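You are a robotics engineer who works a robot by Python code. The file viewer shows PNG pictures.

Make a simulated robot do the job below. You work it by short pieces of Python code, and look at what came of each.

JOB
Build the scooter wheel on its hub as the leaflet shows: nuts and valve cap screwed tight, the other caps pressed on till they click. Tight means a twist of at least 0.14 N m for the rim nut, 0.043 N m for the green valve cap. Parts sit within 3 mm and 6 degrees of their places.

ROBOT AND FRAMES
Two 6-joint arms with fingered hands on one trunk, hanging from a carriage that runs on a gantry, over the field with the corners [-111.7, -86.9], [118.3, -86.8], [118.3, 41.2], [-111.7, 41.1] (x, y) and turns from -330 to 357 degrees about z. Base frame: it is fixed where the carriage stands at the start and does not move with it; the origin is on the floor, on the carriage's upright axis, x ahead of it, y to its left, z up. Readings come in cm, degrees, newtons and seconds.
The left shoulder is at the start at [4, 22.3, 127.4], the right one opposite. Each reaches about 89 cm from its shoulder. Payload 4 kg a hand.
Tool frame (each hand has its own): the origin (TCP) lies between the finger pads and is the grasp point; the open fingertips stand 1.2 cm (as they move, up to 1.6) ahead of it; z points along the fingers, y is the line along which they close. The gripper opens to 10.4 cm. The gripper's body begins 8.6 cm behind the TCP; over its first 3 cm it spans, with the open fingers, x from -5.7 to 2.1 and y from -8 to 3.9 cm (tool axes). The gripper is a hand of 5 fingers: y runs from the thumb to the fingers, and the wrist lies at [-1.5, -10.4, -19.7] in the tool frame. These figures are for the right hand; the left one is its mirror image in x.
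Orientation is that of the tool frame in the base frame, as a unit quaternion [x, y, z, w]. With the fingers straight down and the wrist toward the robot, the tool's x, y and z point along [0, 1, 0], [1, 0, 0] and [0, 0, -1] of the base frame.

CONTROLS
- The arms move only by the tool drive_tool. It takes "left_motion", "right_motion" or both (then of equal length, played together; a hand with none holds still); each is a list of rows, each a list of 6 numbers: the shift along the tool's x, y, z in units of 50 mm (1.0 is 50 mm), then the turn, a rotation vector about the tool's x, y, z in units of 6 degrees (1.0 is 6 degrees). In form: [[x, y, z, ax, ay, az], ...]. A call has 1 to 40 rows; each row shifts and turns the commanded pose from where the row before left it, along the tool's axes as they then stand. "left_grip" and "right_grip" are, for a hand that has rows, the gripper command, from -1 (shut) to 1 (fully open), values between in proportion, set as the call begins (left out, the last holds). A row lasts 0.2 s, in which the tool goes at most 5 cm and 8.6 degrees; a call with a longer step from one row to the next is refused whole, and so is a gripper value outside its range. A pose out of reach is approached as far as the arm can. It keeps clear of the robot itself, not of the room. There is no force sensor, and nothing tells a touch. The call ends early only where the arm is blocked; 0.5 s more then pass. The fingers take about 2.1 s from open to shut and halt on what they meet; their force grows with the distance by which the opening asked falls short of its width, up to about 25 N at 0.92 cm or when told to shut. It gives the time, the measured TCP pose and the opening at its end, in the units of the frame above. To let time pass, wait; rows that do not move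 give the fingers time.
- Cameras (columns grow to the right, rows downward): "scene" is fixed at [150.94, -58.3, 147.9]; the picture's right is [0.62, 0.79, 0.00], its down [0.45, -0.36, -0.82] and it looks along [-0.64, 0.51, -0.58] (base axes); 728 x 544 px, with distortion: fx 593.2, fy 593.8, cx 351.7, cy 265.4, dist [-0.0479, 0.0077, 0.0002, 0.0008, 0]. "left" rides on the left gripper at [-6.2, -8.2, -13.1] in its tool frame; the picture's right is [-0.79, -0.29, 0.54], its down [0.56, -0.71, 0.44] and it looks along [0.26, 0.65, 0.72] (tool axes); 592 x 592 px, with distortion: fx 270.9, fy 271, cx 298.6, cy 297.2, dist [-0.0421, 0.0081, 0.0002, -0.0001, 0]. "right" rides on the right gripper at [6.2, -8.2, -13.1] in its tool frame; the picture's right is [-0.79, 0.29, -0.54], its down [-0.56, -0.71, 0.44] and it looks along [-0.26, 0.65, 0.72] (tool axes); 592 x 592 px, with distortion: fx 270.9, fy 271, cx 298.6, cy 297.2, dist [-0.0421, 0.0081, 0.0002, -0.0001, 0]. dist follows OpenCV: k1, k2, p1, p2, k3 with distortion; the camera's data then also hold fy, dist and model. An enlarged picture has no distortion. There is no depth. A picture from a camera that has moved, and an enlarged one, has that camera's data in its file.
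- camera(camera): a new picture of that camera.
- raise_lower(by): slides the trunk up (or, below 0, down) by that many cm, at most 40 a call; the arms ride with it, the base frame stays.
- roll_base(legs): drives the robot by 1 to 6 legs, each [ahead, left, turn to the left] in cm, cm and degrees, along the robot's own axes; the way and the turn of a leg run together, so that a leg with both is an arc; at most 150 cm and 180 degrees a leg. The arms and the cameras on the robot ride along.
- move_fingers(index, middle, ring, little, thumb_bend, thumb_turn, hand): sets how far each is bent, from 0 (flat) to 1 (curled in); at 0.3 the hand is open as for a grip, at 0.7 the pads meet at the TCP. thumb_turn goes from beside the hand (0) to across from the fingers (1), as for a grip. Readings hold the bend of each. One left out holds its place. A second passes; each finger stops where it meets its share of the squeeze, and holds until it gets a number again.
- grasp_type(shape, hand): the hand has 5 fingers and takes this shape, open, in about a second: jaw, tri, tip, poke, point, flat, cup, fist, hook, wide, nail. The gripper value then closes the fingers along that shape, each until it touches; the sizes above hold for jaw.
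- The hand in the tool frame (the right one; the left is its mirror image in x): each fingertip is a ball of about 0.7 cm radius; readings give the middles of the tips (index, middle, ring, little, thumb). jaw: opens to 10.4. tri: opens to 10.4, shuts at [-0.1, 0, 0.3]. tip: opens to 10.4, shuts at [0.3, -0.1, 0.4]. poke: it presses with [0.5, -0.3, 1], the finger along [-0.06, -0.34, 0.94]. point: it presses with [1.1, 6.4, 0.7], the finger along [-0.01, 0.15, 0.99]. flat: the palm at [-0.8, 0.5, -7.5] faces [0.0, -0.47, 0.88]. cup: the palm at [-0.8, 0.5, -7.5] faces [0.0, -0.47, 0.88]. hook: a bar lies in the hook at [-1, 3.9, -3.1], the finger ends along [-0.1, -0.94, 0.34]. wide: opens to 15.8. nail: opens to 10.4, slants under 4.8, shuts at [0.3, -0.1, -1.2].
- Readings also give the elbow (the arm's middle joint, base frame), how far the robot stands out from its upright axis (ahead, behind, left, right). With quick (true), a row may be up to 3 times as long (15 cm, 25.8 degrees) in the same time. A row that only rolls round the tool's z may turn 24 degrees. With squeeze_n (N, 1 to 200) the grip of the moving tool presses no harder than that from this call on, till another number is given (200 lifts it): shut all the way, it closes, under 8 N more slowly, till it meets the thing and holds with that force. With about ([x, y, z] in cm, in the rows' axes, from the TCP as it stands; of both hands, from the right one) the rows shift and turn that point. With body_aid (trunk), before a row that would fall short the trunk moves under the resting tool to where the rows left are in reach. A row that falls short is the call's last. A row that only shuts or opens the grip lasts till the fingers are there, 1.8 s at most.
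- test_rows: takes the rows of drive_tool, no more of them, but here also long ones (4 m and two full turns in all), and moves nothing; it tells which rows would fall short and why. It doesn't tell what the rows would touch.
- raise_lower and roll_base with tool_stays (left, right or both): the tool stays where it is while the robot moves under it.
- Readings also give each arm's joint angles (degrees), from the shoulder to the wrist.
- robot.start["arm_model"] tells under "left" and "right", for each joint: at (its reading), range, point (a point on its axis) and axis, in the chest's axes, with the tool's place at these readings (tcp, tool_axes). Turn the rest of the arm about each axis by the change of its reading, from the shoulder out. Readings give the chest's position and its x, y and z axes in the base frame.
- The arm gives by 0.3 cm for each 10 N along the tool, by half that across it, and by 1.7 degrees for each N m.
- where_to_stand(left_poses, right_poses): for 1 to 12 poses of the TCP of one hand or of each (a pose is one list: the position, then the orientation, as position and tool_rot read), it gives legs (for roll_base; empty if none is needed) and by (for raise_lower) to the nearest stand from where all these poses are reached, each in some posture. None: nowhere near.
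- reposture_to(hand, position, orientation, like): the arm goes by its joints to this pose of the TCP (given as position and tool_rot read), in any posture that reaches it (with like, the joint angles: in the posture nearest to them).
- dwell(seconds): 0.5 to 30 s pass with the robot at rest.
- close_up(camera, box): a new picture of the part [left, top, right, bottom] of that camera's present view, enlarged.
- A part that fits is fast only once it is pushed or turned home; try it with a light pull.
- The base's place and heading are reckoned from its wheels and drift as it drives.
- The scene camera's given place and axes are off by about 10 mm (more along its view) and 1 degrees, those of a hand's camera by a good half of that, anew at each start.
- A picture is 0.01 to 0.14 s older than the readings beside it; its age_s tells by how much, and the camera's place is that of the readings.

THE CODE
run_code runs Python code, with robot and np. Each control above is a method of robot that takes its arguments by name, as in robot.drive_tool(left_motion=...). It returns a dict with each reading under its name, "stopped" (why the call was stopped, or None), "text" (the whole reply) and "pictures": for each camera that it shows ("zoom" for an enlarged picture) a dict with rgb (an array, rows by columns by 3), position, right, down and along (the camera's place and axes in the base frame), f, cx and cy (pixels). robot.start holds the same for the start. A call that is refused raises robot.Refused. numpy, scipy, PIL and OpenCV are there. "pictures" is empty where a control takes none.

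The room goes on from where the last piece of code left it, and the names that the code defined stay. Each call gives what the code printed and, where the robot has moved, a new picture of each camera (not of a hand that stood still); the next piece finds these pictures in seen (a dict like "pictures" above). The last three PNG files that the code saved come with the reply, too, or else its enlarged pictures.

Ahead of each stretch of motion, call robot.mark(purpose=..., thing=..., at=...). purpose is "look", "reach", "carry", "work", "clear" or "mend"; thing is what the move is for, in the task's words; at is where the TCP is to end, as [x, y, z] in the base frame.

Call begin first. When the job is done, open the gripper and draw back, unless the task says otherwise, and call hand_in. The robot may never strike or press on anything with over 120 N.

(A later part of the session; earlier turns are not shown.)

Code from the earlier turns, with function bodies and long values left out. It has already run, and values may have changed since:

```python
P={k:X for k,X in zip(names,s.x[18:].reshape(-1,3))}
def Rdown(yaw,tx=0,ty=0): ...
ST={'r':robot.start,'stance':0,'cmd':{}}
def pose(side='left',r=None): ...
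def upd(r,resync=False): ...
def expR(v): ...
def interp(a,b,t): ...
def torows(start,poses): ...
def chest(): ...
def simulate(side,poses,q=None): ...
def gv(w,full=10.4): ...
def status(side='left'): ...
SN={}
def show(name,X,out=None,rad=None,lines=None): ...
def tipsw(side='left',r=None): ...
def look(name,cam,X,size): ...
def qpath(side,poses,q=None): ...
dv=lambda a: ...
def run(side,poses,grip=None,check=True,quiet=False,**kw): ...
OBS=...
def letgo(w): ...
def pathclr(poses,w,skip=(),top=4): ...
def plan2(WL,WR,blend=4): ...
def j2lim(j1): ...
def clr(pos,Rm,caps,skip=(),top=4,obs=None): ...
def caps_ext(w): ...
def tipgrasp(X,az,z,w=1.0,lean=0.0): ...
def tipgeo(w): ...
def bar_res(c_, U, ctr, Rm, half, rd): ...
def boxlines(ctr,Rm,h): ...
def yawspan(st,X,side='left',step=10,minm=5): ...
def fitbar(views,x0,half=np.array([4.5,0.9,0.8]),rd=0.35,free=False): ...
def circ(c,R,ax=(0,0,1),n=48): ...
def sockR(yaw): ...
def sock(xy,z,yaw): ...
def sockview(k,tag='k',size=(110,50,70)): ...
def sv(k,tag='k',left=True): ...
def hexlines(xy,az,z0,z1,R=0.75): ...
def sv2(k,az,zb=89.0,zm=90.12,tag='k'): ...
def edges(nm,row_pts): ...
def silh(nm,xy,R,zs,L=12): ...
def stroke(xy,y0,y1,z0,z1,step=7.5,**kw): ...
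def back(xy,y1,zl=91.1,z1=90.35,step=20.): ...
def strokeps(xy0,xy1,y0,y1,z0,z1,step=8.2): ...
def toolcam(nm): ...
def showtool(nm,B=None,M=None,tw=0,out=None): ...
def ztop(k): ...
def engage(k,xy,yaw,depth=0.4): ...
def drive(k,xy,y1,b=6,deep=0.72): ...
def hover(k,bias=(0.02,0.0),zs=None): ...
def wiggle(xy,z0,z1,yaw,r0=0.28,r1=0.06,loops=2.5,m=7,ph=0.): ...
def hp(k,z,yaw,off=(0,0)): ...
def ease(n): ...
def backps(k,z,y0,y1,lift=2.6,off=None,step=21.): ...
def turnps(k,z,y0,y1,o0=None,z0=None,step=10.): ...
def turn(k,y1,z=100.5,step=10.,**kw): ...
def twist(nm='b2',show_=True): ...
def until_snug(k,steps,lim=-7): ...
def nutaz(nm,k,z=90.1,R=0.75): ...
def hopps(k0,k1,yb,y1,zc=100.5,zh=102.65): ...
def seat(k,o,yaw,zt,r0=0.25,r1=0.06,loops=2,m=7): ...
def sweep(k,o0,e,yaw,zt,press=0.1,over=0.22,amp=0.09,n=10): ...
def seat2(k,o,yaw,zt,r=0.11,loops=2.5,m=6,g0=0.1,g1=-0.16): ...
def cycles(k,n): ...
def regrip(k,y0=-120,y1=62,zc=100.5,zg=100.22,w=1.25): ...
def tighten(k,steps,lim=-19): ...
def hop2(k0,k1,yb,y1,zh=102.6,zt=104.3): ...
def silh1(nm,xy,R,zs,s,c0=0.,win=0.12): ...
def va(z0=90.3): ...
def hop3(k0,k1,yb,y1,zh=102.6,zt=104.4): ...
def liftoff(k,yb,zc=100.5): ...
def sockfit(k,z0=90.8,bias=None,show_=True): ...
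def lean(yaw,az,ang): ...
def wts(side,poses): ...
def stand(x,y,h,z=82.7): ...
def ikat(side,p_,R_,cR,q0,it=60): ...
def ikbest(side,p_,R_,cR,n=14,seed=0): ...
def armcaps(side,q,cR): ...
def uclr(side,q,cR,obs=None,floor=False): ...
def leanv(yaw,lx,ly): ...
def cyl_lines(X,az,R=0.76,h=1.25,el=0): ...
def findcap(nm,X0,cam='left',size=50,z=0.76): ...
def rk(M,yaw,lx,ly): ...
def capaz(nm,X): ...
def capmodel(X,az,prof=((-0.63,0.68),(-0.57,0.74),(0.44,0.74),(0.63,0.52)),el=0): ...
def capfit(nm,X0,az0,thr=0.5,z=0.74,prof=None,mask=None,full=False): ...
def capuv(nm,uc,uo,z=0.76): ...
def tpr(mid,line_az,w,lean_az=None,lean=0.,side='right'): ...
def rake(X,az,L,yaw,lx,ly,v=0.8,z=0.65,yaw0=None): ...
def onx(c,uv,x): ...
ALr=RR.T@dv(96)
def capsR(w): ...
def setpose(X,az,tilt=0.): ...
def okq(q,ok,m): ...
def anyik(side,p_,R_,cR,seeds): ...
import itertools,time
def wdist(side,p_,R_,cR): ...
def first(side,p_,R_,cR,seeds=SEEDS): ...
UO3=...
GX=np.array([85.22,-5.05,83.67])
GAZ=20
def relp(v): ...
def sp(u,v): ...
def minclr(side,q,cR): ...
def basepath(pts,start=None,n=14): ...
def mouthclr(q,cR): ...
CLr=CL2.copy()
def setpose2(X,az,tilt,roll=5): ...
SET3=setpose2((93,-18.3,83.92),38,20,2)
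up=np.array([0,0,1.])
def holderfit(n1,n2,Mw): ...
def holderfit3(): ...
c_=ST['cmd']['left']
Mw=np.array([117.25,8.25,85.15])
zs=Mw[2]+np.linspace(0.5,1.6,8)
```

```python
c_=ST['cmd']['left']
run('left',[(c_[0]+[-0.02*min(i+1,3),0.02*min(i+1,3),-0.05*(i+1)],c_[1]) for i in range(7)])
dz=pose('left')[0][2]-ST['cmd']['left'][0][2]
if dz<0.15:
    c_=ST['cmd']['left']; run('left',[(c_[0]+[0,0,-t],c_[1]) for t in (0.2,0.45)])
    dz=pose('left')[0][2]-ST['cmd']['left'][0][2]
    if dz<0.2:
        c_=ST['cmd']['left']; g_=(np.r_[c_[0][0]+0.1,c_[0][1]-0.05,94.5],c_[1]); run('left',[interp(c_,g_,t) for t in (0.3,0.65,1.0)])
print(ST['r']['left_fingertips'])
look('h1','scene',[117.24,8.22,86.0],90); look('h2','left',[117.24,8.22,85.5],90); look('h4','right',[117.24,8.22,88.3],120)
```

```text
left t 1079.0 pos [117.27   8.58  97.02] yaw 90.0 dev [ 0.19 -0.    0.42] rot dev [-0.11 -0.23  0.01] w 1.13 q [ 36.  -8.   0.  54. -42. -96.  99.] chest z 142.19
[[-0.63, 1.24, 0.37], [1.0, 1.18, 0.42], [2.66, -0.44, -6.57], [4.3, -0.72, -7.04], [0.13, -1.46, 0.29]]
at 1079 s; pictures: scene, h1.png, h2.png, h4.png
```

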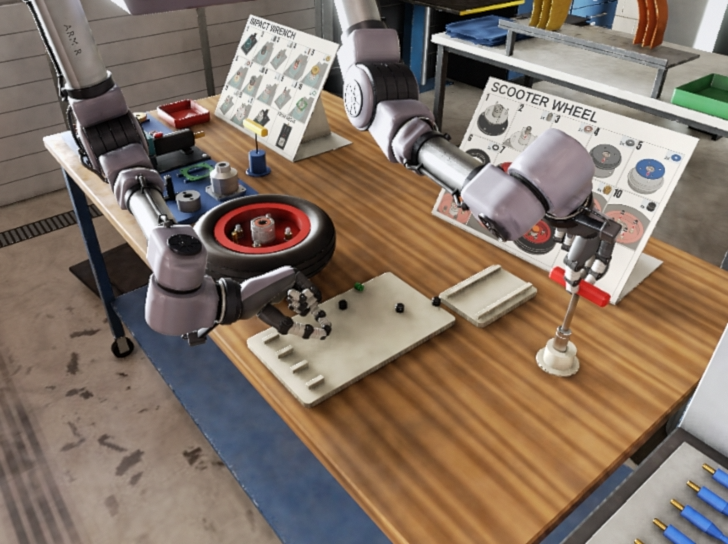

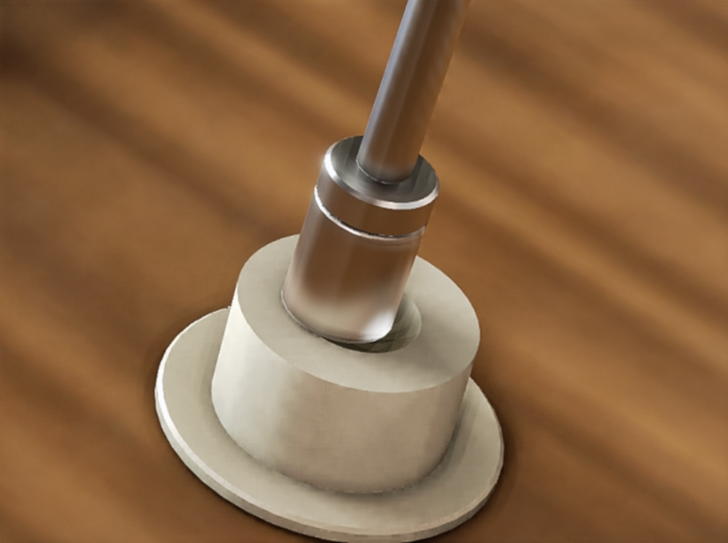

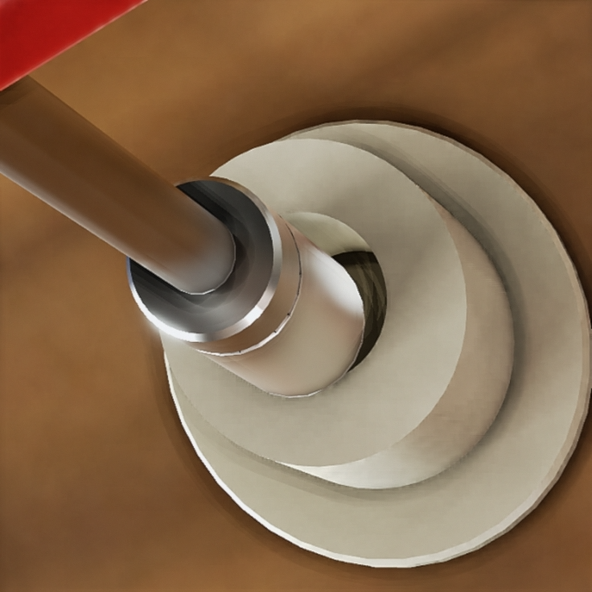

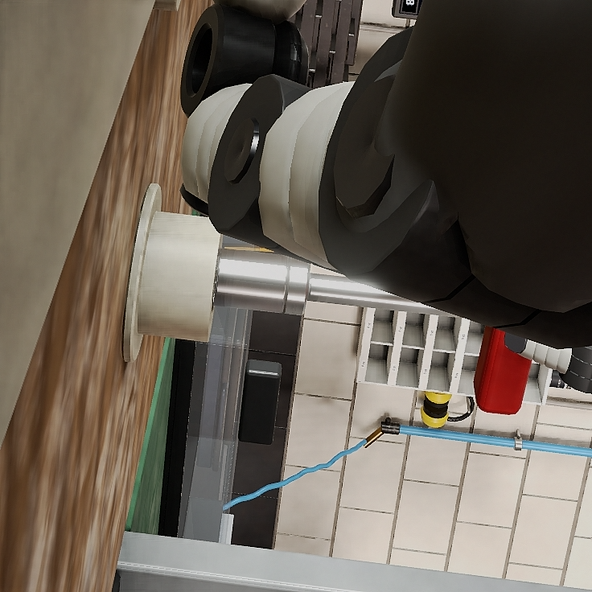

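```python
c_=ST['cmd']['left']; R0T=c_[1].copy(); Mc=c_[0]+c_[1]@np.array([0,0,11.85])
def tpose(dm,th,az=20):
    R_=expR(np.radians(th)*dv(az+90))@R0T; return Mc+np.array(dm,float)-R_@np.array([0,0,11.85]),R_
seq=[((0.1,0,0.3),2),((0.15,0.03,0.42),6),((0.25,0.08,0.42),10),((0.45,0.15,0.40),11),((0.65,0.22,0.36),11),((0.8,0.27,0.25),11),((0.8,0.27,0.05),10)]
run('left',[tpose(*s) for s in seq])
print(ST['r']['left_fingertips'])
look('h1','scene',[117.24,8.22,86.0],90); look('h2','left',[117.24,8.22,85.5],90); look('h4','right',[117.24,8.22,88.3],120)
```

```text
left t 1080.9 pos [119.93   9.55  96.51] yaw 90.4 dev [ 0.11 -0.01  0.04] rot dev [-0.24  0.02  0.15] w 1.13 q [ 51.  -4.   0.  26. -34. -93. 100.] chest z 142.19
[[-0.63, 1.24, 0.37], [1.0, 1.18, 0.42], [2.66, -0.44, -6.57], [4.3, -0.72, -7.04], [0.01, -1.47, 0.27]]
at 1081 s; pictures: scene, left, h1.png, h2.png, h4.png
```

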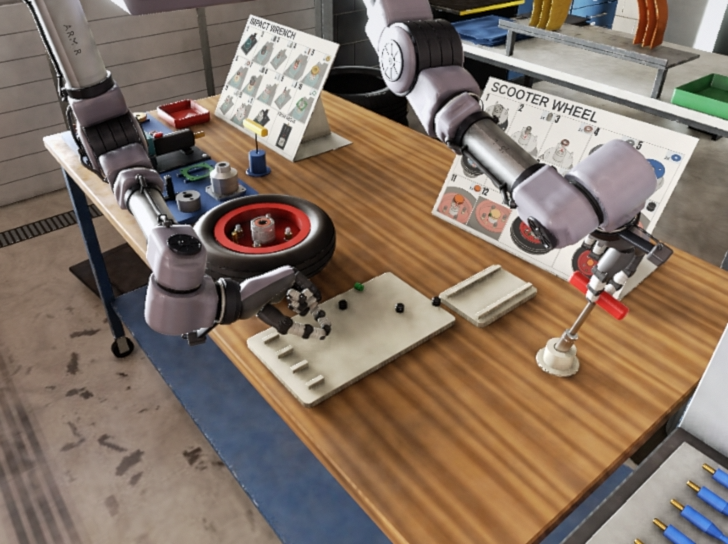

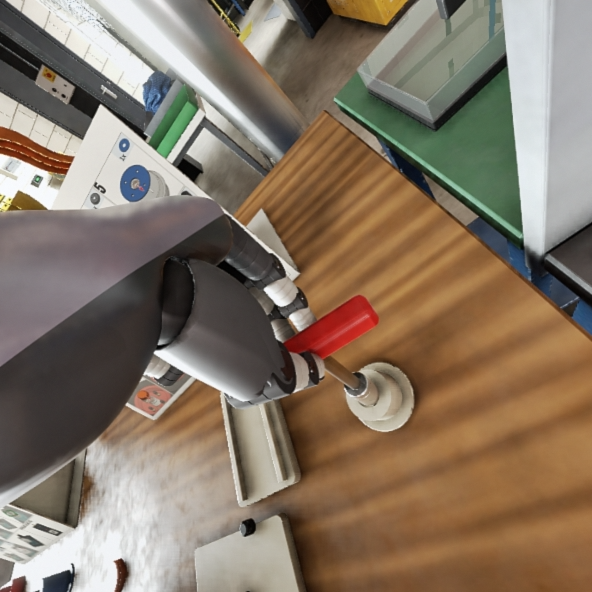

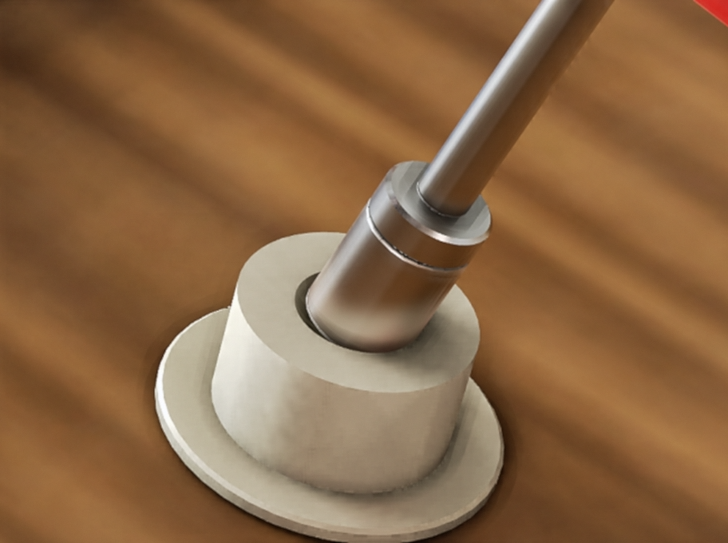

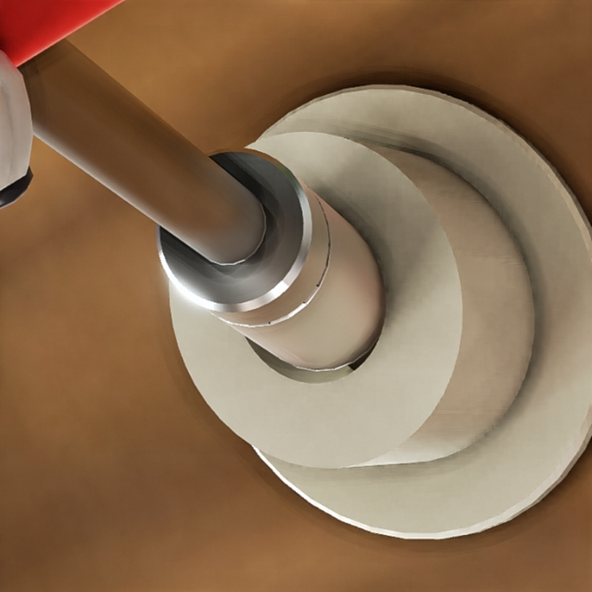

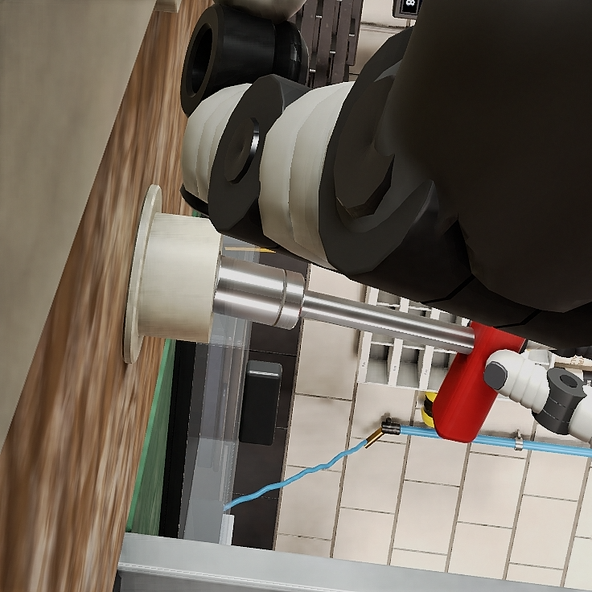

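```python
seq=[((0.77,0.26,-0.08),6),((0.73,0.23,-0.3),2),((0.7,0.21,-0.7),-2),((0.68,0.2,-1.4),-3),((0.68,0.2,-2.05),-3)]
run('left',[tpose(*s) for s in seq])
print(ST['r']['left_fingertips'])
look('h1','scene',[117.24,8.22,89.0],150); look('h4','right',[117.24,8.22,88.3],120)
```

```text
left t 1082.2 pos [117.18   8.6   94.42] yaw 90.0 dev [-0.    0.03 -0.11] rot dev [0.   0.18 0.02] w 1.14 q [ 34.  -8.   0.  51. -44. -91. 104.] chest z 142.19
[[-0.63, 1.24, 0.37], [0.94, 1.32, 0.45], [2.66, -0.44, -6.57], [4.3, -0.72, -7.04], [0.01, -1.47, 0.27]]
at 1082 s; pictures: scene, left, h1.png, h4.png
```

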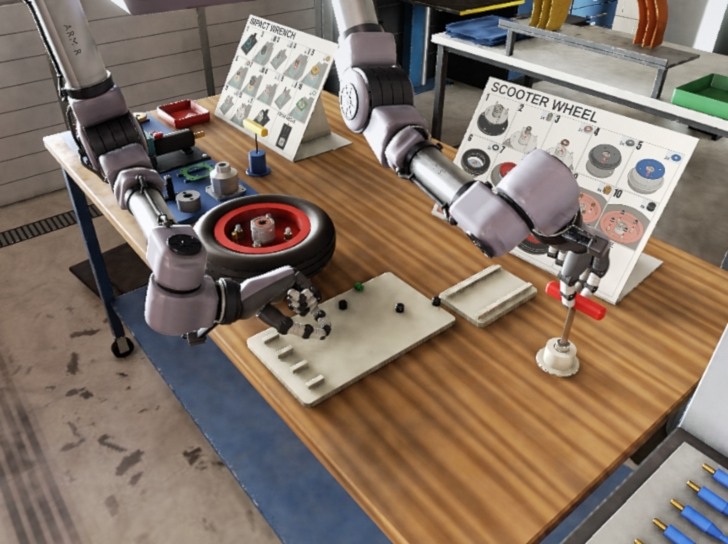

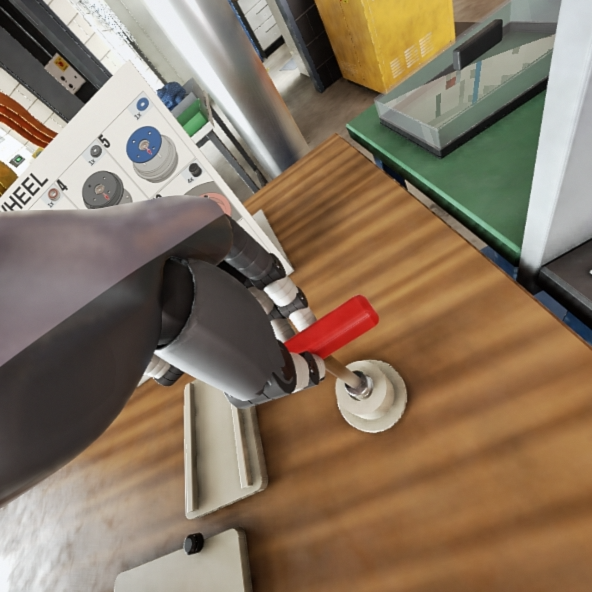

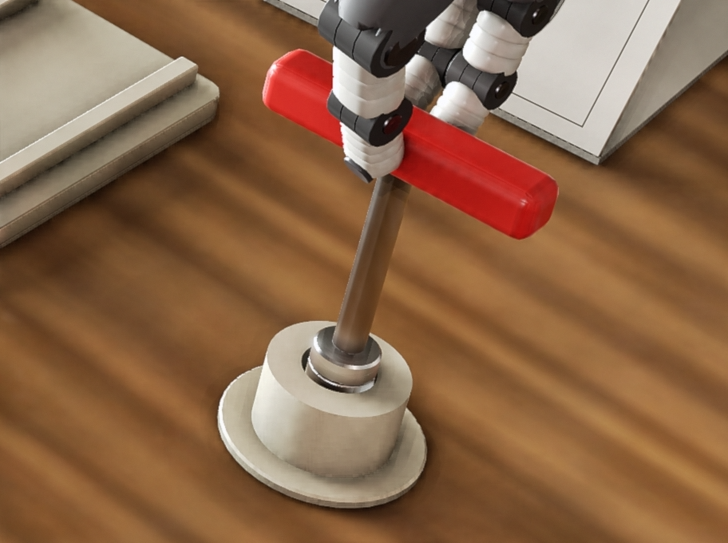

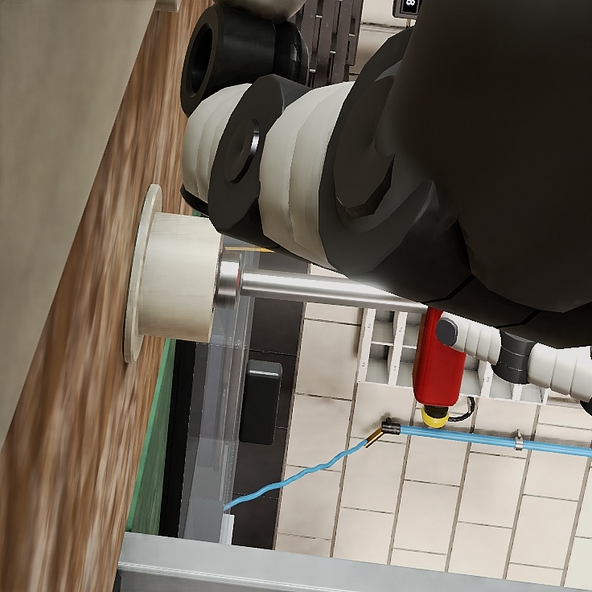

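```python
robot.mark(purpose='clear',thing='T-handle',at=list(map(float,ST['cmd']['left'][0])))
letgo(4.2); status('left')
robot.mark(purpose='mend',thing='black nut cap',at=list(map(float,SET3[0])))
c_=ST['cmd']['right']; g_=(np.r_[c_[0][:2],SET3[0][2]+0.1],c_[1])
run('right',[interp(c_,g_,t) for t in (0.3,0.65,0.9,1.0)])
pR,RR=pose('right'); Xc=pR+RR@CLr; a=RR@ALr; print(Xc,a,[t.round(2) for t in np.array(tipsw('right'))[[0,4]]])
look('h1','scene',[117.24,8.22,89.0],150); look('s1','scene',Xc,60); look('s2','right',Xc,100)
show('s2',[Xc],lines=[circ(Xc-0.63*a,0.66,a),circ(Xc+0.63*a,0.52,a),circ(np.r_[Xc[:2],83.03],0.75,up)])
```

```text
left t 1083.9 pos [117.29   8.57  94.51] yaw 90.0 dev [ 0.11  0.   -0.02] rot dev [0.   0.18 0.02] w 4.0 q [ 34.  -8.   0.  51. -44. -91. 104.] chest z 142.19
right t 1085.2 pos [ 92.87 -18.16  84.36] yaw 120.4 dev [ 0.06  0.16 -0.11] rot dev [ 0.22  0.09 -0.04] w 0.97 q [  -8.   -8.    0.   87.   67.  -78. -159.] chest z 142.19
[ 93.14 -18.18  83.91] [0.25 0.23 0.94] [array([ 92.39, -17.31,  83.95]), array([ 93.79, -19.15,  83.94])]
at 1085 s; pictures: scene, right, left, h1.png, s1.png, s2.png
```

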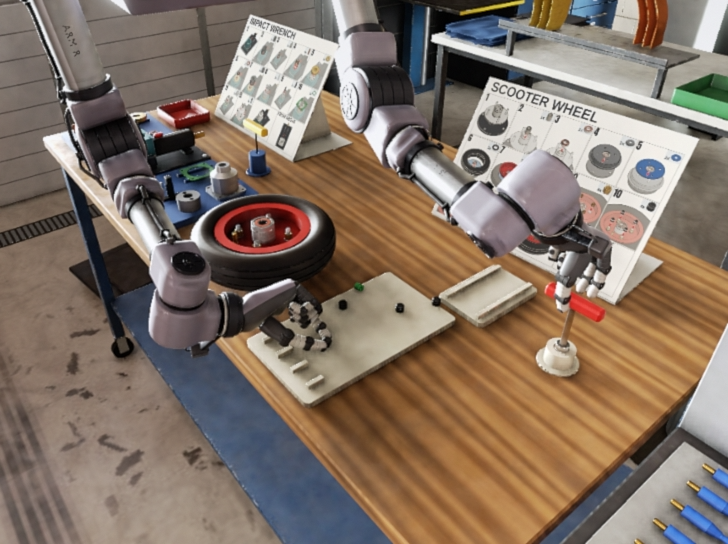

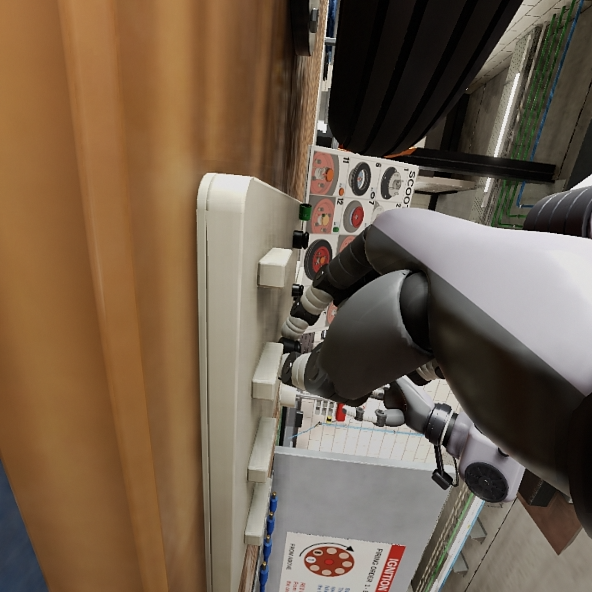

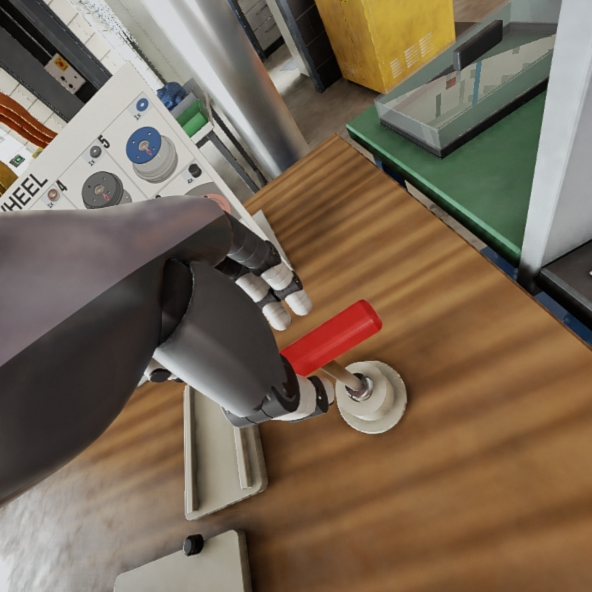

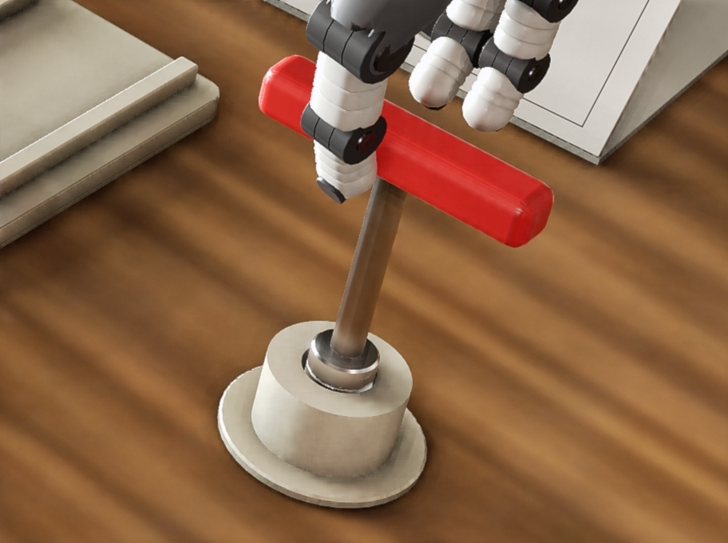

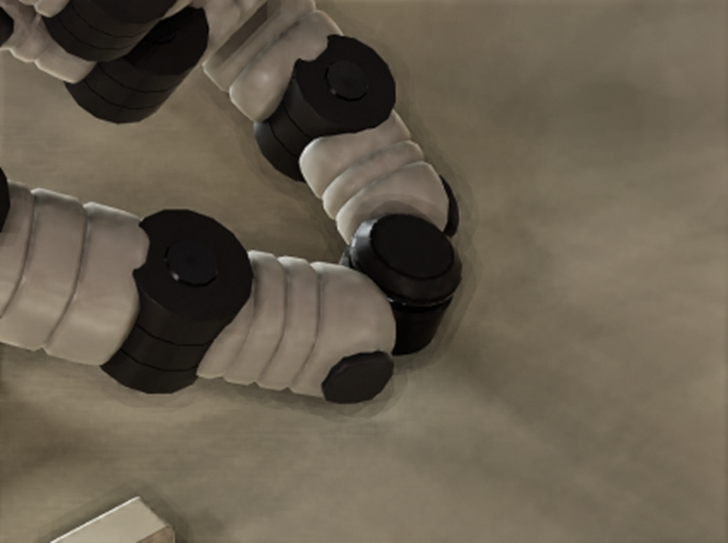

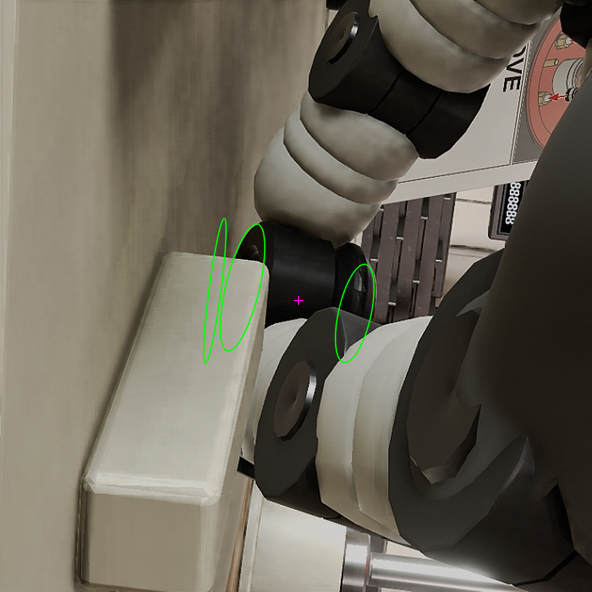

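```python
c_=ST['cmd']['right']
run('right',[(c_[0]+[0,0,-0.12],c_[1])])
r=robot.drive_tool(right_motion=[[0]*6],right_grip=gv(2.7)); upd(r); status('right')
look('s1','scene',Xc,60); look('s2','right',Xc,100)
```

```text
right t 1085.7 pos [ 92.79 -18.34  84.29] yaw 120.4 dev [-0.02 -0.02 -0.06] rot dev [ 0.22  0.09 -0.04] w 0.97 q [  -8.   -8.    0.   87.   67.  -78. -159.] chest z 142.19
right t 1087.1 pos [ 92.81 -18.35  84.3 ] yaw 120.4 dev [ 0.   -0.03 -0.05] rot dev [ 0.22  0.09 -0.04] w 2.71 q [  -8.   -8.    0.   87.   67.  -78. -159.] chest z 142.19
at 1087 s; pictures: scene, right, s1.png, s2.png
```

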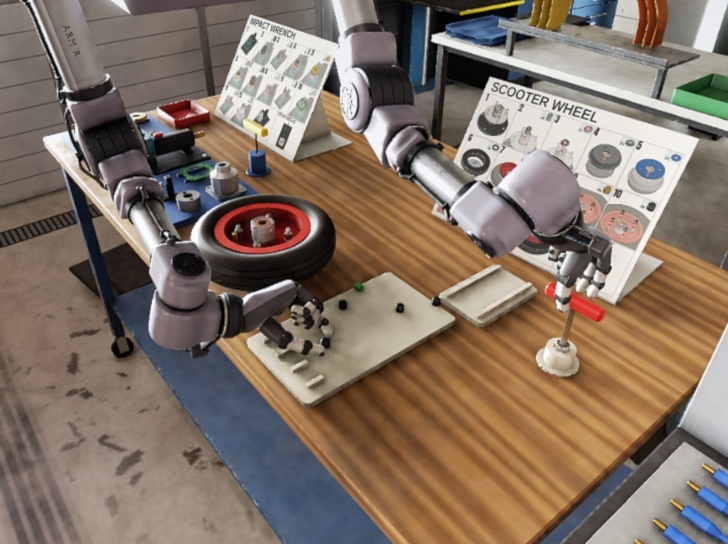

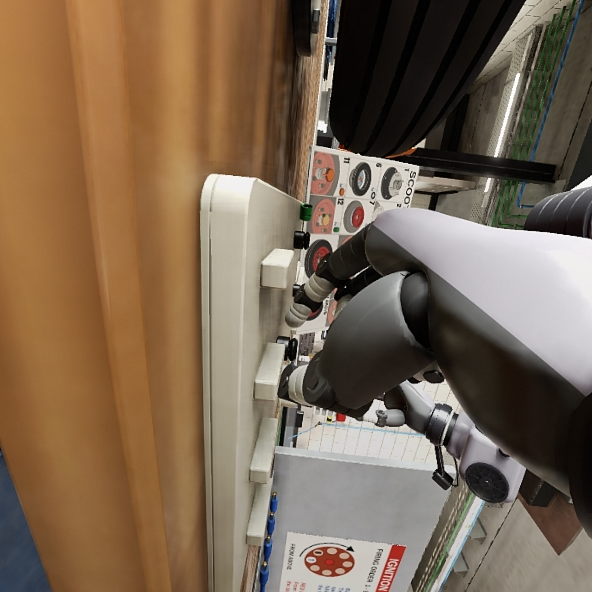

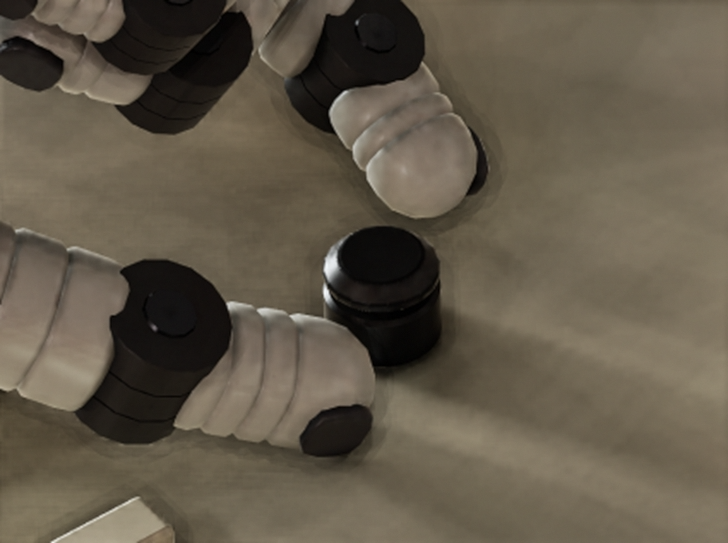

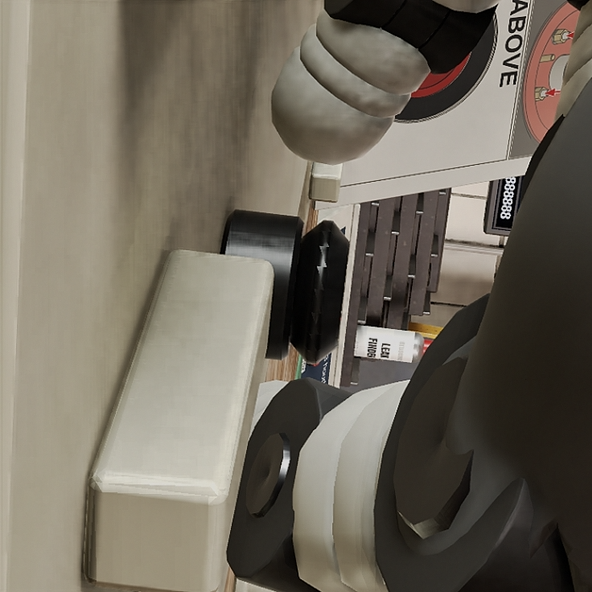

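```python
P['cap3']=np.array([93.0,-18.4,84.28]); OBS['cap3']=('c',P['cap3'][:2],0.76,83,84.3)
AZW=dict(a=(-70,-60,105,120),b=(-150,-135,30,45),c=(-72,-60,-45,120,135),d=(-120,45,58))
SEEDN=[(0,20,0,90,0,-60,0),(0,20,0,90,0,-60,110),(0,20,0,90,0,-60,-110),(0,30,0,90,70,-50,-50),(0,20,0,90,-60,-50,90)]
def firstN(p_,R_,cR):
    if not 24<wdist('left',p_,R_,cR)<69: return None
    for q0 in SEEDN:
        q,ok,m=ikat('left',p_,R_,cR,np.array(q0,float),25)
        if ok and m>8 and q[1]>j2lim(max(q[0],0))+3 and q[5]<-16 and q[3]>22: return q.round()
def yawrange(X,z,cR,q0=(0,20,0,90,0,-60,0)):
    best=(0,None,None)
    for a0 in (-60,0):
        q=firstN(*tipgrasp(X,a0,z,1.1),cR)
        if q is None: continue
        lim=[]
        for s in (-1,1):
            qq=q; a=a0
            while abs(a-a0)<250:
                q2,ok,m=ikat('left',*tipgrasp(X,a+s*10,z,1.1),cR,qq,25)
                if not(ok and m>5 and q2[1]>j2lim(max(q2[0],0))+2 and q2[5]<-14 and q2[3]>18): break
                qq=q2; a+=s*10
            lim.append(a)
        if lim[1]-lim[0]>best[0]: best=(lim[1]-lim[0],*lim)
    return best
t0=time.time()
for x,y,h in itertools.product((22,28,34),(-20,),(-60,-48,-36)):
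    for z in (141,147,153):
        cR=stand(x,y,h,z)
        st={k:[az for az in AZW[k] if firstN(*tipgrasp(P['stud_'+k],az,90.45,1.3),cR) is not None] for k in 'abcd'}
        pk={k:[az for az in range(-150,120,30) if firstN(*tipgrasp(P[k],az,83.85,1.3),cR) is not None] for k in ('cap2','cap3')}
        gp=firstN(*tpr(np.r_[GX[:2],83.78],290,1.1,GAZ,38,'left'),cR)
        print((x,y,h,z),st,{k:(min(v),max(v)) if v else None for k,v in pk.items()},'green',gp is not None,'valve',yawrange(P['valve'],91.6,cR))
print(time.time()-t0)
```

```text
(22, -20, -60, 141) {'a': [], 'b': [30, 45], 'c': [135], 'd': []} {'cap2': (-90, 90), 'cap3': (-120, 90)} green False valve (90, -60, 30)
(22, -20, -60, 147) {'a': [-70, -60], 'b': [-150, 30, 45], 'c': [135], 'd': [-120, 45]} {'cap2': (-60, 60), 'cap3': (-90, 60)} green False valve (260, -210, 50)
(22, -20, -60, 153) {'a': [], 'b': [-150, -135, 30, 45], 'c': [-45, 135], 'd': [-120, 45, 58]} {'cap2': (0, 30), 'cap3': (-60, 0)} green False valve (280, -210, 70)
(22, -20, -48, 141) {'a': [-70, -60], 'b': [-150, -135, 30, 45], 'c': [-45], 'd': [-120, 45]} {'cap2': (-90, 60), 'cap3': (-90, 60)} green False valve (230, -180, 50)
(22, -20, -48, 147) {'a': [-70, -60], 'b': [-150, -135, 30, 45], 'c': [-72, -60, -45], 'd': [-120, 45, 58]} {'cap2': (-60, 60), 'cap3': (-60, 30)} green False valve (240, -180, 60)
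(22, -20, -48, 153) {'a': [-70, -60], 'b': [-150, -135, 30, 45], 'c': [-72, -60, -45], 'd': [-120, 45, 58]} {'cap2': (0, 0), 'cap3': None} green False valve (270, -190, 80)
(22, -20, -36, 141) {'a': [-70, -60], 'b': [-150, -135], 'c': [-72, -60, -45], 'd': [-120]} {'cap2': (-60, 60), 'cap3': (-90, 30)} green False valve (120, -150, -30)
(22, -20, -36, 147) {'a': [-70, -60], 'b': [-150, -135], 'c': [-72, -60, -45], 'd': [-120]} {'cap2': (-60, 30), 'cap3': (-60, 0)} green False valve (140, -160, -20)
(22, -20, -36, 153) {'a': [-70, -60], 'b': [-150, -135, 30, 45], 'c': [-72, -60, -45], 'd': [-120, 45, 58]} {'cap2': None, 'cap3': None} green False valve (160, -170, -10)
(28, -20, -60, 141) {'a': [], 'b': [30, 45], 'c': [135], 'd': []} {'cap2': (-120, 90), 'cap3': (-150, 60)} green True valve (70, -60, 10)
(28, -20, -60, 147) {'a': [-60], 'b': [30, 45], 'c': [135], 'd': [-120, 45]} {'cap2': (-90, 90), 'cap3': (-120, 90)} green False valve (260, -210, 50)
(28, -20, -60, 153) {'a': [], 'b': [-150, -135, 30, 45], 'c': [-45, 135], 'd': [-120, 45, 58]} {'cap2': (-60, 60), 'cap3': (-90, 60)} green False valve (280, -210, 70)
(28, -20, -48, 141) {'a': [-70, -60], 'b': [-150], 'c': [-45], 'd': [-120]} {'cap2': (-120, 90), 'cap3': (-120, 90)} green True valve (150, -180, -30)
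(28, -20, -48, 147) {'a': [-70, -60], 'b': [-150, -135], 'c': [-72, -60, -45], 'd': [-120, 45, 58]} {'cap2': (-90, 90), 'cap3': (-90, 60)} green False valve (160, -180, -20)
(28, -20, -48, 153) {'a': [-70, -60], 'b': [-150, -135, 30, 45], 'c': [-72, -60, -45], 'd': [-120, 45, 58]} {'cap2': (-60, 60), 'cap3': (-60, 30)} green False valve (180, -190, -10)
(28, -20, -36, 141) {'a': [-70, -60], 'b': [-150, -135], 'c': [-72, -60, -45], 'd': [-120]} {'cap2': (-90, 90), 'cap3': (-120, 60)} green True valve (100, -150, -50)
(28, -20, -36, 147) {'a': [-70, -60], 'b': [-150, -135], 'c': [-72, -60, -45], 'd': [-120]} {'cap2': (-90, 60), 'cap3': (-90, 30)} green False valve (110, -160, -50)
(28, -20, -36, 153) {'a': [-70, -60], 'b': [-150, -135], 'c': [-72, -60, -45], 'd': [-120]} {'cap2': (-60, 30), 'cap3': (-60, 0)} green False valve (130, -170, -40)
(34, -20, -60, 141) {'a': [], 'b': [], 'c': [135], 'd': []} {'cap2': (-150, 90), 'cap3': (-150, 60)} green False valve (0, None, None)
(34, -20, -60, 147) {'a': [], 'b': [], 'c': [], 'd': [-120, 58]} {'cap2': (-150, 90), 'cap3': (-150, 90)} green True valve (160, -200, -40)
(34, -20, -60, 153) {'a': [], 'b': [-150, -135], 'c': [-45, 135], 'd': [-120, 45, 58]} {'cap2': (-90, 90), 'cap3': (-120, 90)} green False valve (190, -210, -20)
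(34, -20, -48, 141) {'a': [-70, -60], 'b': [-150], 'c': [], 'd': [-120]} {'cap2': (-150, 60), 'cap3': (-150, 60)} green True valve (120, -180, -60)
(34, -20, -48, 147) {'a': [-70, -60], 'b': [-150, -135], 'c': [-72, -60, -45], 'd': [-120]} {'cap2': (-120, 90), 'cap3': (-150, 90)} green True valve (130, -180, -50)
(34, -20, -48, 153) {'a': [-70, -60], 'b': [-150, -135], 'c': [-72, -60, -45], 'd': [-120]} {'cap2': (-90, 90), 'cap3': (-120, 60)} green False valve (150, -190, -40)
(34, -20, -36, 141) {'a': [-70], 'b': [-150, -135], 'c': [-72, -60, -45], 'd': [-120]} {'cap2': (-150, 90), 'cap3': (-150, 90)} green True valve (0, None, None)
(34, -20, -36, 147) {'a': [-70], 'b': [-150, -135], 'c': [-72, -60, -45], 'd': [-120]} {'cap2': (-120, 90), 'cap3': (-120, 60)} green True valve (0, None, None)
(34, -20, -36, 153) {'a': [-70, -60], 'b': [-150, -135], 'c': [-72, -60, -45], 'd': [-120]} {'cap2': (-90, 60), 'cap3': (-90, 30)} green False valve (0, None, None)
16.386364936828613
at 1087 s; pictures: none, as the robot has not moved
```

```python
GP=((-0.65,0.56),(-0.6,0.62),(0.55,0.62),(0.65,0.52))
look('g1','scene',GX,34); L=capmodel(GX,GAZ,GP); show('g1',[GX],out='g1o',lines=[L[1],L[-1]])
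look('g2','right',GX,50); show('g2',[GX],out='g2o',lines=[L[1],L[-1]])
```

```text
at 1087 s; pictures: g1o.png, g2.png, g2o.png
```

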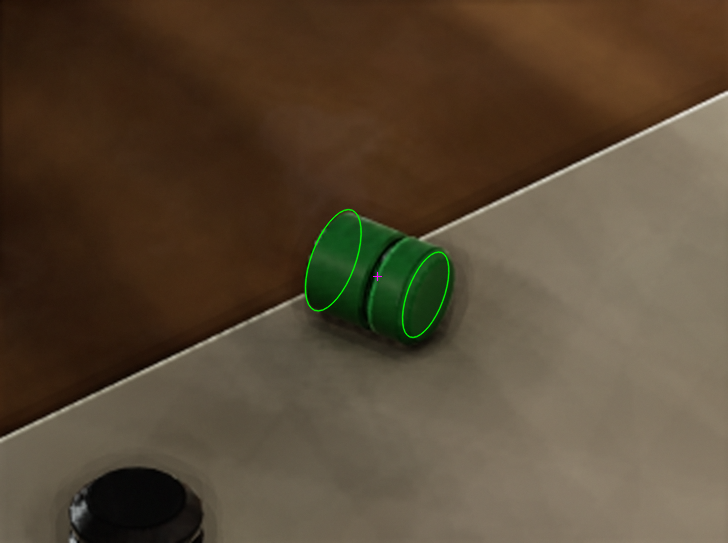

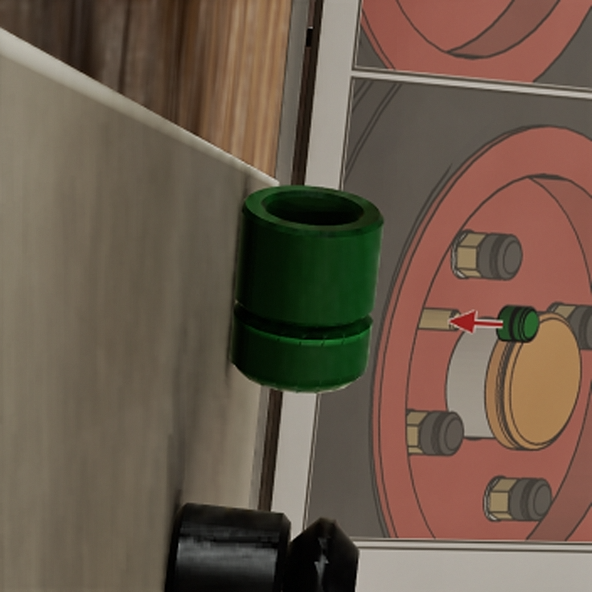

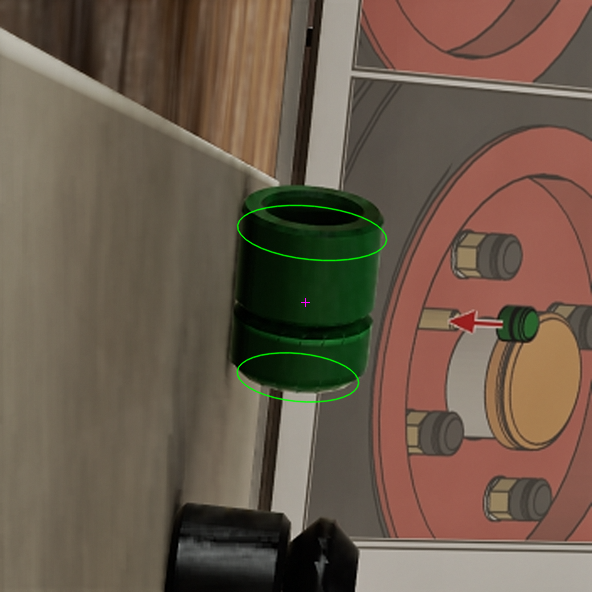

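```python
GAZ=18; cR=chest()
OBS['T']=('b',(112.5,7.2,82),(122,9.2,94.7))
def noft(cl): return [c for c in cl if not(c[1] in('tray',) and c[2] in('th','idx') and c[0]>-0.1)]
for al in (24,27,30):
    g_=tpr(np.r_[GX[:2],83.78],GAZ+270,1.0,GAZ,al,'left'); print(al,firstN(*g_,cR),clr(*g_,caps_ext(2.2),skip=('green',),top=4))
out=[]
for X in [(87,-1),(89,-1),(90,-5),(91,-8),(92,-12),(96,-9),(88,-16),(98,-12)]:
    for laz in range(180,420,15):
        for be in (42,46):
            g_=tpr(np.r_[X,83.85],laz,1.0,laz-90,be,'left'); q=firstN(*g_,cR)
            if q is None: continue
            cl=noft(clr(*g_,caps_ext(2.4),skip=('green',),top=5)); ac=uclr('left',q,cR,UO3); ac=min((v[0],k,v[1]) for k,v in ac.items() if v[1] in('fore','upper','wrist','hand'))
            if cl[0][0]>0.5 and ac[0]>1.5 and be==46: print(X,laz,be,q,cl[:2],ac)
```

```text
24 [-15.  -1.   0. 106.  38. -85. -42.] [(0.05, 'tray', 'th'), (0.99, 'cap2', 'lit'), (1.05, 'table', 'th'), (1.2, 'cap1', 'idx')]
27 [-13.  -0.   0. 105.  40. -87. -40.] [(0.05, 'tray', 'idx'), (0.62, 'cap2', 'lit'), (1.05, 'table', 'idx'), (1.19, 'cap1', 'idx')]
30 [-12.   1.   0. 103.  42. -88. -39.] [(0.03, 'tray', 'idx'), (0.25, 'cap2', 'lit'), (1.03, 'table', 'idx'), (1.18, 'cap1', 'idx')]
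at 1087 s; pictures: none, as the robot has not moved
```

```python
for X in [(89,-1),(96,-9)]:
    for laz in range(150,510,30):
        g_=tpr(np.r_[X,83.85],laz,1.0,laz-90,44,'left'); s=[q.astype(int).tolist() for q,m in ikbest('left',*g_,cR) if m>3]
        print(X,laz%360,s,noft(clr(*g_,caps_ext(2.4),skip=('green',),top=4))[:2])
```

```text
(89, -1) 150 [] [(-0.1, 'tray', 'th'), (0.9, 'table', 'th')]
(89, -1) 180 [] [(-0.1, 'tray', 'th'), (0.9, 'table', 'th')]
(89, -1) 210 [[-7, 20, 0, 67, -98, 90, 11], [-9, 18, 0, 92, 81, -93, -146]] [(-0.1, 'tray', 'th'), (0.9, 'table', 'th')]
(89, -1) 240 [[-22, 18, 0, 80, -85, 61, 20], [-24, 18, 0, 105, 83, -61, -134]] [(-0.1, 'tray', 'th'), (0.9, 'table', 'th')]
(89, -1) 270 [[-33, 7, 0, 89, -78, 33, 20], [-35, 5, 0, 112, 67, -36, -122]] [(-0.1, 'tray', 'th'), (0.9, 'table', 'th')]
(89, -1) 300 [[-37, -14, 0, 92, -54, 11, -10], [-38, -16, 0, 111, 41, -15, -106]] [(-4.0, 'tyre', 'cam'), (-0.1, 'tray', 'th')]
(89, -1) 330 [[-34, -16, 0, 87, -127, -23, 76]] [(-1.96, 'web', 'cam'), (-1.59, 'tyre', 'cam')]
(89, -1) 0 [] [(-1.41, 'tyre', 'cam'), (-0.1, 'tray', 'th')]
(89, -1) 30 [] [(-0.1, 'tray', 'th'), (0.9, 'table', 'th')]
(89, -1) 60 [] [(-0.1, 'tray', 'th'), (0.9, 'table', 'th')]
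(89, -1) 90 [] [(-0.1, 'tray', 'th'), (0.9, 'table', 'th')]
(89, -1) 120 [] [(-0.1, 'tray', 'th'), (0.25, 'cap2', 'th')]
(96, -9) 150 [] [(-0.1, 'tray', 'th'), (0.9, 'table', 'th')]
(96, -9) 180 [[26, 8, 0, 31, -130, 108, -8]] [(-0.1, 'tray', 'th'), (0.9, 'table', 'th')]
(96, -9) 210 [[6, 10, 0, 57, -108, 89, 14], [4, 5, 0, 81, 69, -95, -144]] [(-0.1, 'tray', 'th'), (0.9, 'table', 'th')]
(96, -9) 240 [[-10, 8, 0, 74, -98, 62, 26], [-12, 3, 0, 98, 67, -67, -130]] [(-0.1, 'tray', 'th'), (0.9, 'table', 'th')]
(96, -9) 270 [[-21, -2, 0, 83, -96, 33, 30], [-22, -10, 0, 105, 50, -42, -119]] [(-0.1, 'tray', 'th'), (0.9, 'table', 'th')]
(96, -9) 300 [] [(-4.21, 'tyre', 'cam'), (-0.69, 'rlip', 'cam')]
(96, -9) 330 [] [(-1.09, 'tyre', 'cam'), (-0.1, 'tray', 'th')]
(96, -9) 0 [] [(-0.1, 'tray', 'th'), (0.9, 'table', 'th')]
(96, -9) 30 [] [(-0.1, 'tray', 'th'), (0.9, 'table', 'th')]
(96, -9) 60 [] [(-0.1, 'tray', 'th'), (0.9, 'table', 'th')]
(96, -9) 90 [] [(-0.1, 'tray', 'th'), (0.9, 'table', 'th')]
(96, -9) 120 [] [(-0.1, 'tray', 'th'), (0.9, 'table', 'th')]
at 1087 s; pictures: none, as the robot has not moved
```

```python
c0,Rc0=chest(); h0=np.degrees(np.arctan2(Rc0[1,0],Rc0[0,0]))
cl_,cr_=ST['cmd']['left'],ST['cmd']['right']
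AL_G=27
GPK=tpr(np.r_[GX[:2],83.78],GAZ+270,1.0,GAZ,AL_G,'left')
hov=(GPK[0]+[0,0,4.5],GPK[1])
WL=[(cl_[0]+[0,0,3.2],cl_[1],1.4),(np.array([101,2,97.]),Rdown(20),3.0,8.3),(hov[0]+[1,0,2],hov[1],3.0,8.3),(hov[0],hov[1],1.2)]
back=-dv(38)
PARK=(relp((47,-13,-50)),Rdown(h0+90))
WR=[(cr_[0]+back*1.0+[0,0,2.2],cr_[1],1.0),(cr_[0]+[1,-6,6],interp(cr_,PARK,0.25)[1],2,6),(PARK[0],PARK[1],2.2,6)]
PL,PR=plan2(WL,WR,blend=3); print(len(PL),simulate('left',PL),simulate('right',PR))
print('L',pathclr(PL[2:],4.0)); 
best={}
for p_,R_ in PR:
    for d,k,c in clr(p_,R_,capsR(2.7),top=50):
        if k not in best or d<best[k][0]: best[k]=(d,k,c)
print('R',sorted(best.values())[:4])
QL,QR=qpath('left',PL),qpath('right',PR)
def armarm(qL,qR,cR=None):
    cR=cR or chest(); A=armcaps('left',qL,cR); B=armcaps('right',qR,cR); XA=np.array([a[0] for a in A]); XB=np.array([b[0] for b in B])
    return (np.linalg.norm(XA[:,None]-XB[None],axis=2)-np.array([a[1] for a in A])[:,None]-np.array([b[1] for b in B])[None]).min()
for a,b in zip(QL,QR): print(a[0].round(),b[0].round(),minclr('left',a[0],chest()),minclr('right',b[0],chest()),round(armarm(a[0],b[0]),1))
print(robot.test_rows(left_motion=torows(cl_,PL),right_motion=torows(cr_,PR))['text'][:200])
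print('open hand at hover',clr(*hov,caps_ext(10.4),top=3))
```

```text
23 {'ok': True, 'margin': np.float64(1.5), 'jump': np.float64(10.0), 'elbow_z': 108, 'q': array([-14.,  -0.,   0., 114.,  40., -93., -35.])} {'ok': True, 'margin': np.float64(12.8), 'jump': np.float64(5.4), 'elbow_z': 108, 'q': array([  17.,   -6.,    0.,   88.,   32., -102.,  -80.])}
L [(1.72, 'T', 'idx'), (3.69, 'cap1', 'idx'), (3.71, 'green', 'th'), (4.6, 'tray', 'idx')]
R [(0.25, 'tray', 'th'), (0.49, 'cap3', 'th'), (0.8, 'rib91', 'th'), (0.92, 'rib95', 'th')]
[ 34.  -8.   0.  53. -44. -92. 103.] [  -8.   -8.    0.   88.   67.  -78. -159.] (8.9, 'th', 'holder') (0.4, 'th', 'tray') 15.5
[ 34.  -8.   0.  55. -45. -94. 101.] [  -9.   -8.    0.   90.   67.  -79. -158.] (10.3, 'th', 'holder') (1.0, 'th', 'tray') 15.5
[ 30.  -9.   0.  63. -46. -94.  94.] [  -9.   -8.    0.   92.   67.  -80. -157.] (11.4, 'th', 'holder') (1.5, 'th', 'tray') 15.5
[ 24. -11.   0.  72. -48. -91.  85.] [ -10.   -8.    0.   94.   66.  -80. -155.] (11.4, 'idx', 'holder') (2.3, 'th', 'tray') 15.5
[ 19. -12.   0.  80. -49. -88.  76.] [ -11.   -7.    0.   97.   65.  -81. -150.] (11.4, 'idx', 'holder') (3.0, 'th', 'tray') 15.5
[ 14. -14.   0.  86. -48. -84.  67.] [ -11.   -7.    0.   99.   63.  -81. -145.] (11.4, 'upper', 'tyre') (3.7, 'th', 'tray') 15.5
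[ 10. -16.   0.  93. -47. -81.  58.] [ -10.   -7.    0.  101.   61.  -82. -140.] (10.8, 'upper', 'tyre') (4.3, 'th', 'tray') 15.5
[  5. -17.   0.  98. -45. -77.  49.] [ -10.   -6.    0.  103.   60.  -83. -135.] (10.6, 'upper', 'tyre') (5.0, 'th', 'tray') 15.5
[  1. -19.   0. 104. -43. -74.  39.] [  -9.   -6.    0.  105.   57.  -84. -130.] (10.6, 'upper', 'tyre') (5.6, 'th', 'tray') 15.4
[ -3. -21.   0. 108. -39. -71.  29.] [  -8.   -6.    0.  106.   55.  -85. -125.] (10.7, 'upper', 'tyre') (6.0, 'th', 'tray') 14.2
[ -6. -22.   0. 113. -33. -70.  19.] [  -7.   -6.    0.  106.   53.  -86. -120.] (10.8, 'upper', 'tyre') (6.2, 'th', 'tray') 13.5
[ -8. -21.   0. 117. -26. -72.  11.] [  -5.   -6.    0.  106.   50.  -88. -116.] (10.7, 'upper', 'tyre') (6.4, 'th', 'tray') 13.9
[-10. -18.   0. 119. -17. -74.   4.] [  -3.   -6.    0.  105.   48.  -89. -112.] (10.3, 'upper', 'tyre') (6.6, 'th', 'tray') 15.2
[-12. -16.   0. 121.  -8. -77.  -1.] [  -2.   -6.    0.  105.   46.  -90. -108.] (10.0, 'upper', 'tyre') (6.8, 'th', 'tray') 15.5
[-13. -12.   0. 122.   1. -80.  -6.] [   0.   -7.    0.  104.   44.  -92. -104.] (9.9, 'upper', 'tyre') (7.1, 'idx', 'tray') 15.5
[-14.  -9.   0. 123.   9. -82. -10.] [   2.   -7.    0.  103.   42.  -93. -101.] (9.6, 'idx', 'tray') (7.2, 'idx', 'tray') 15.5
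[-14.  -6.   0. 123.  17. -85. -14.] [  4.  -7.   0. 101.  40. -95. -97.] (8.9, 'idx', 'tray') (7.4, 'idx', 'tray') 15.5
[-14.  -3.   0. 122.  25. -87. -18.] [  6.  -6.   0.  99.  38. -96. -94.] (8.3, 'idx', 'tray') (7.6, 'idx', 'tray') 15.5
[-14.  -1.   0. 120.  31. -89. -23.] [  9.  -6.   0.  97.  37. -98. -91.] (7.7, 'idx', 'tray') (7.9, 'idx', 'tray') 15.5
[-13.  -0.   0. 118.  37. -93. -28.] [ 11.  -6.   0.  95.  35. -99. -88.] (7.1, 'idx', 'tray') (8.2, 'idx', 'tray') 15.5
[-13.   0.   0. 116.  40. -95. -33.] [  13.   -6.    0.   93.   34. -100.  -85.] (6.1, 'idx', 'tray') (8.5, 'idx', 'tray') 15.5
[-14.  -0.   0. 114.  40. -94. -34.] [  16.   -6.    0.   90.   33. -102.  -82.] (5.0, 'th', 'tray') (8.9, 'idx', 'tray') 15.5
[-14.  -0.   0. 114.  40. -93. -35.] [  17.   -6.    0.   88.   32. -102.  -80.] (4.5, 'th', 'tray') (9.2, 'idx', 'tray') 15.5
left hand would fall short: row 5, 6, 7, 8, 9, 10, 11, 12, 13, 14, 15, 16, 17, 18, 19, 20, 21, 22 (row 5: the arm would meet the robot's body; short by 0.5 cm and 2.0 degrees; another posture of the a
open hand at hover [(3.18, 'cap1', 'idx'), (4.43, 'tray', 'idx'), (4.94, 'cap2', 'lit')]
at 1087 s; pictures: scene
```

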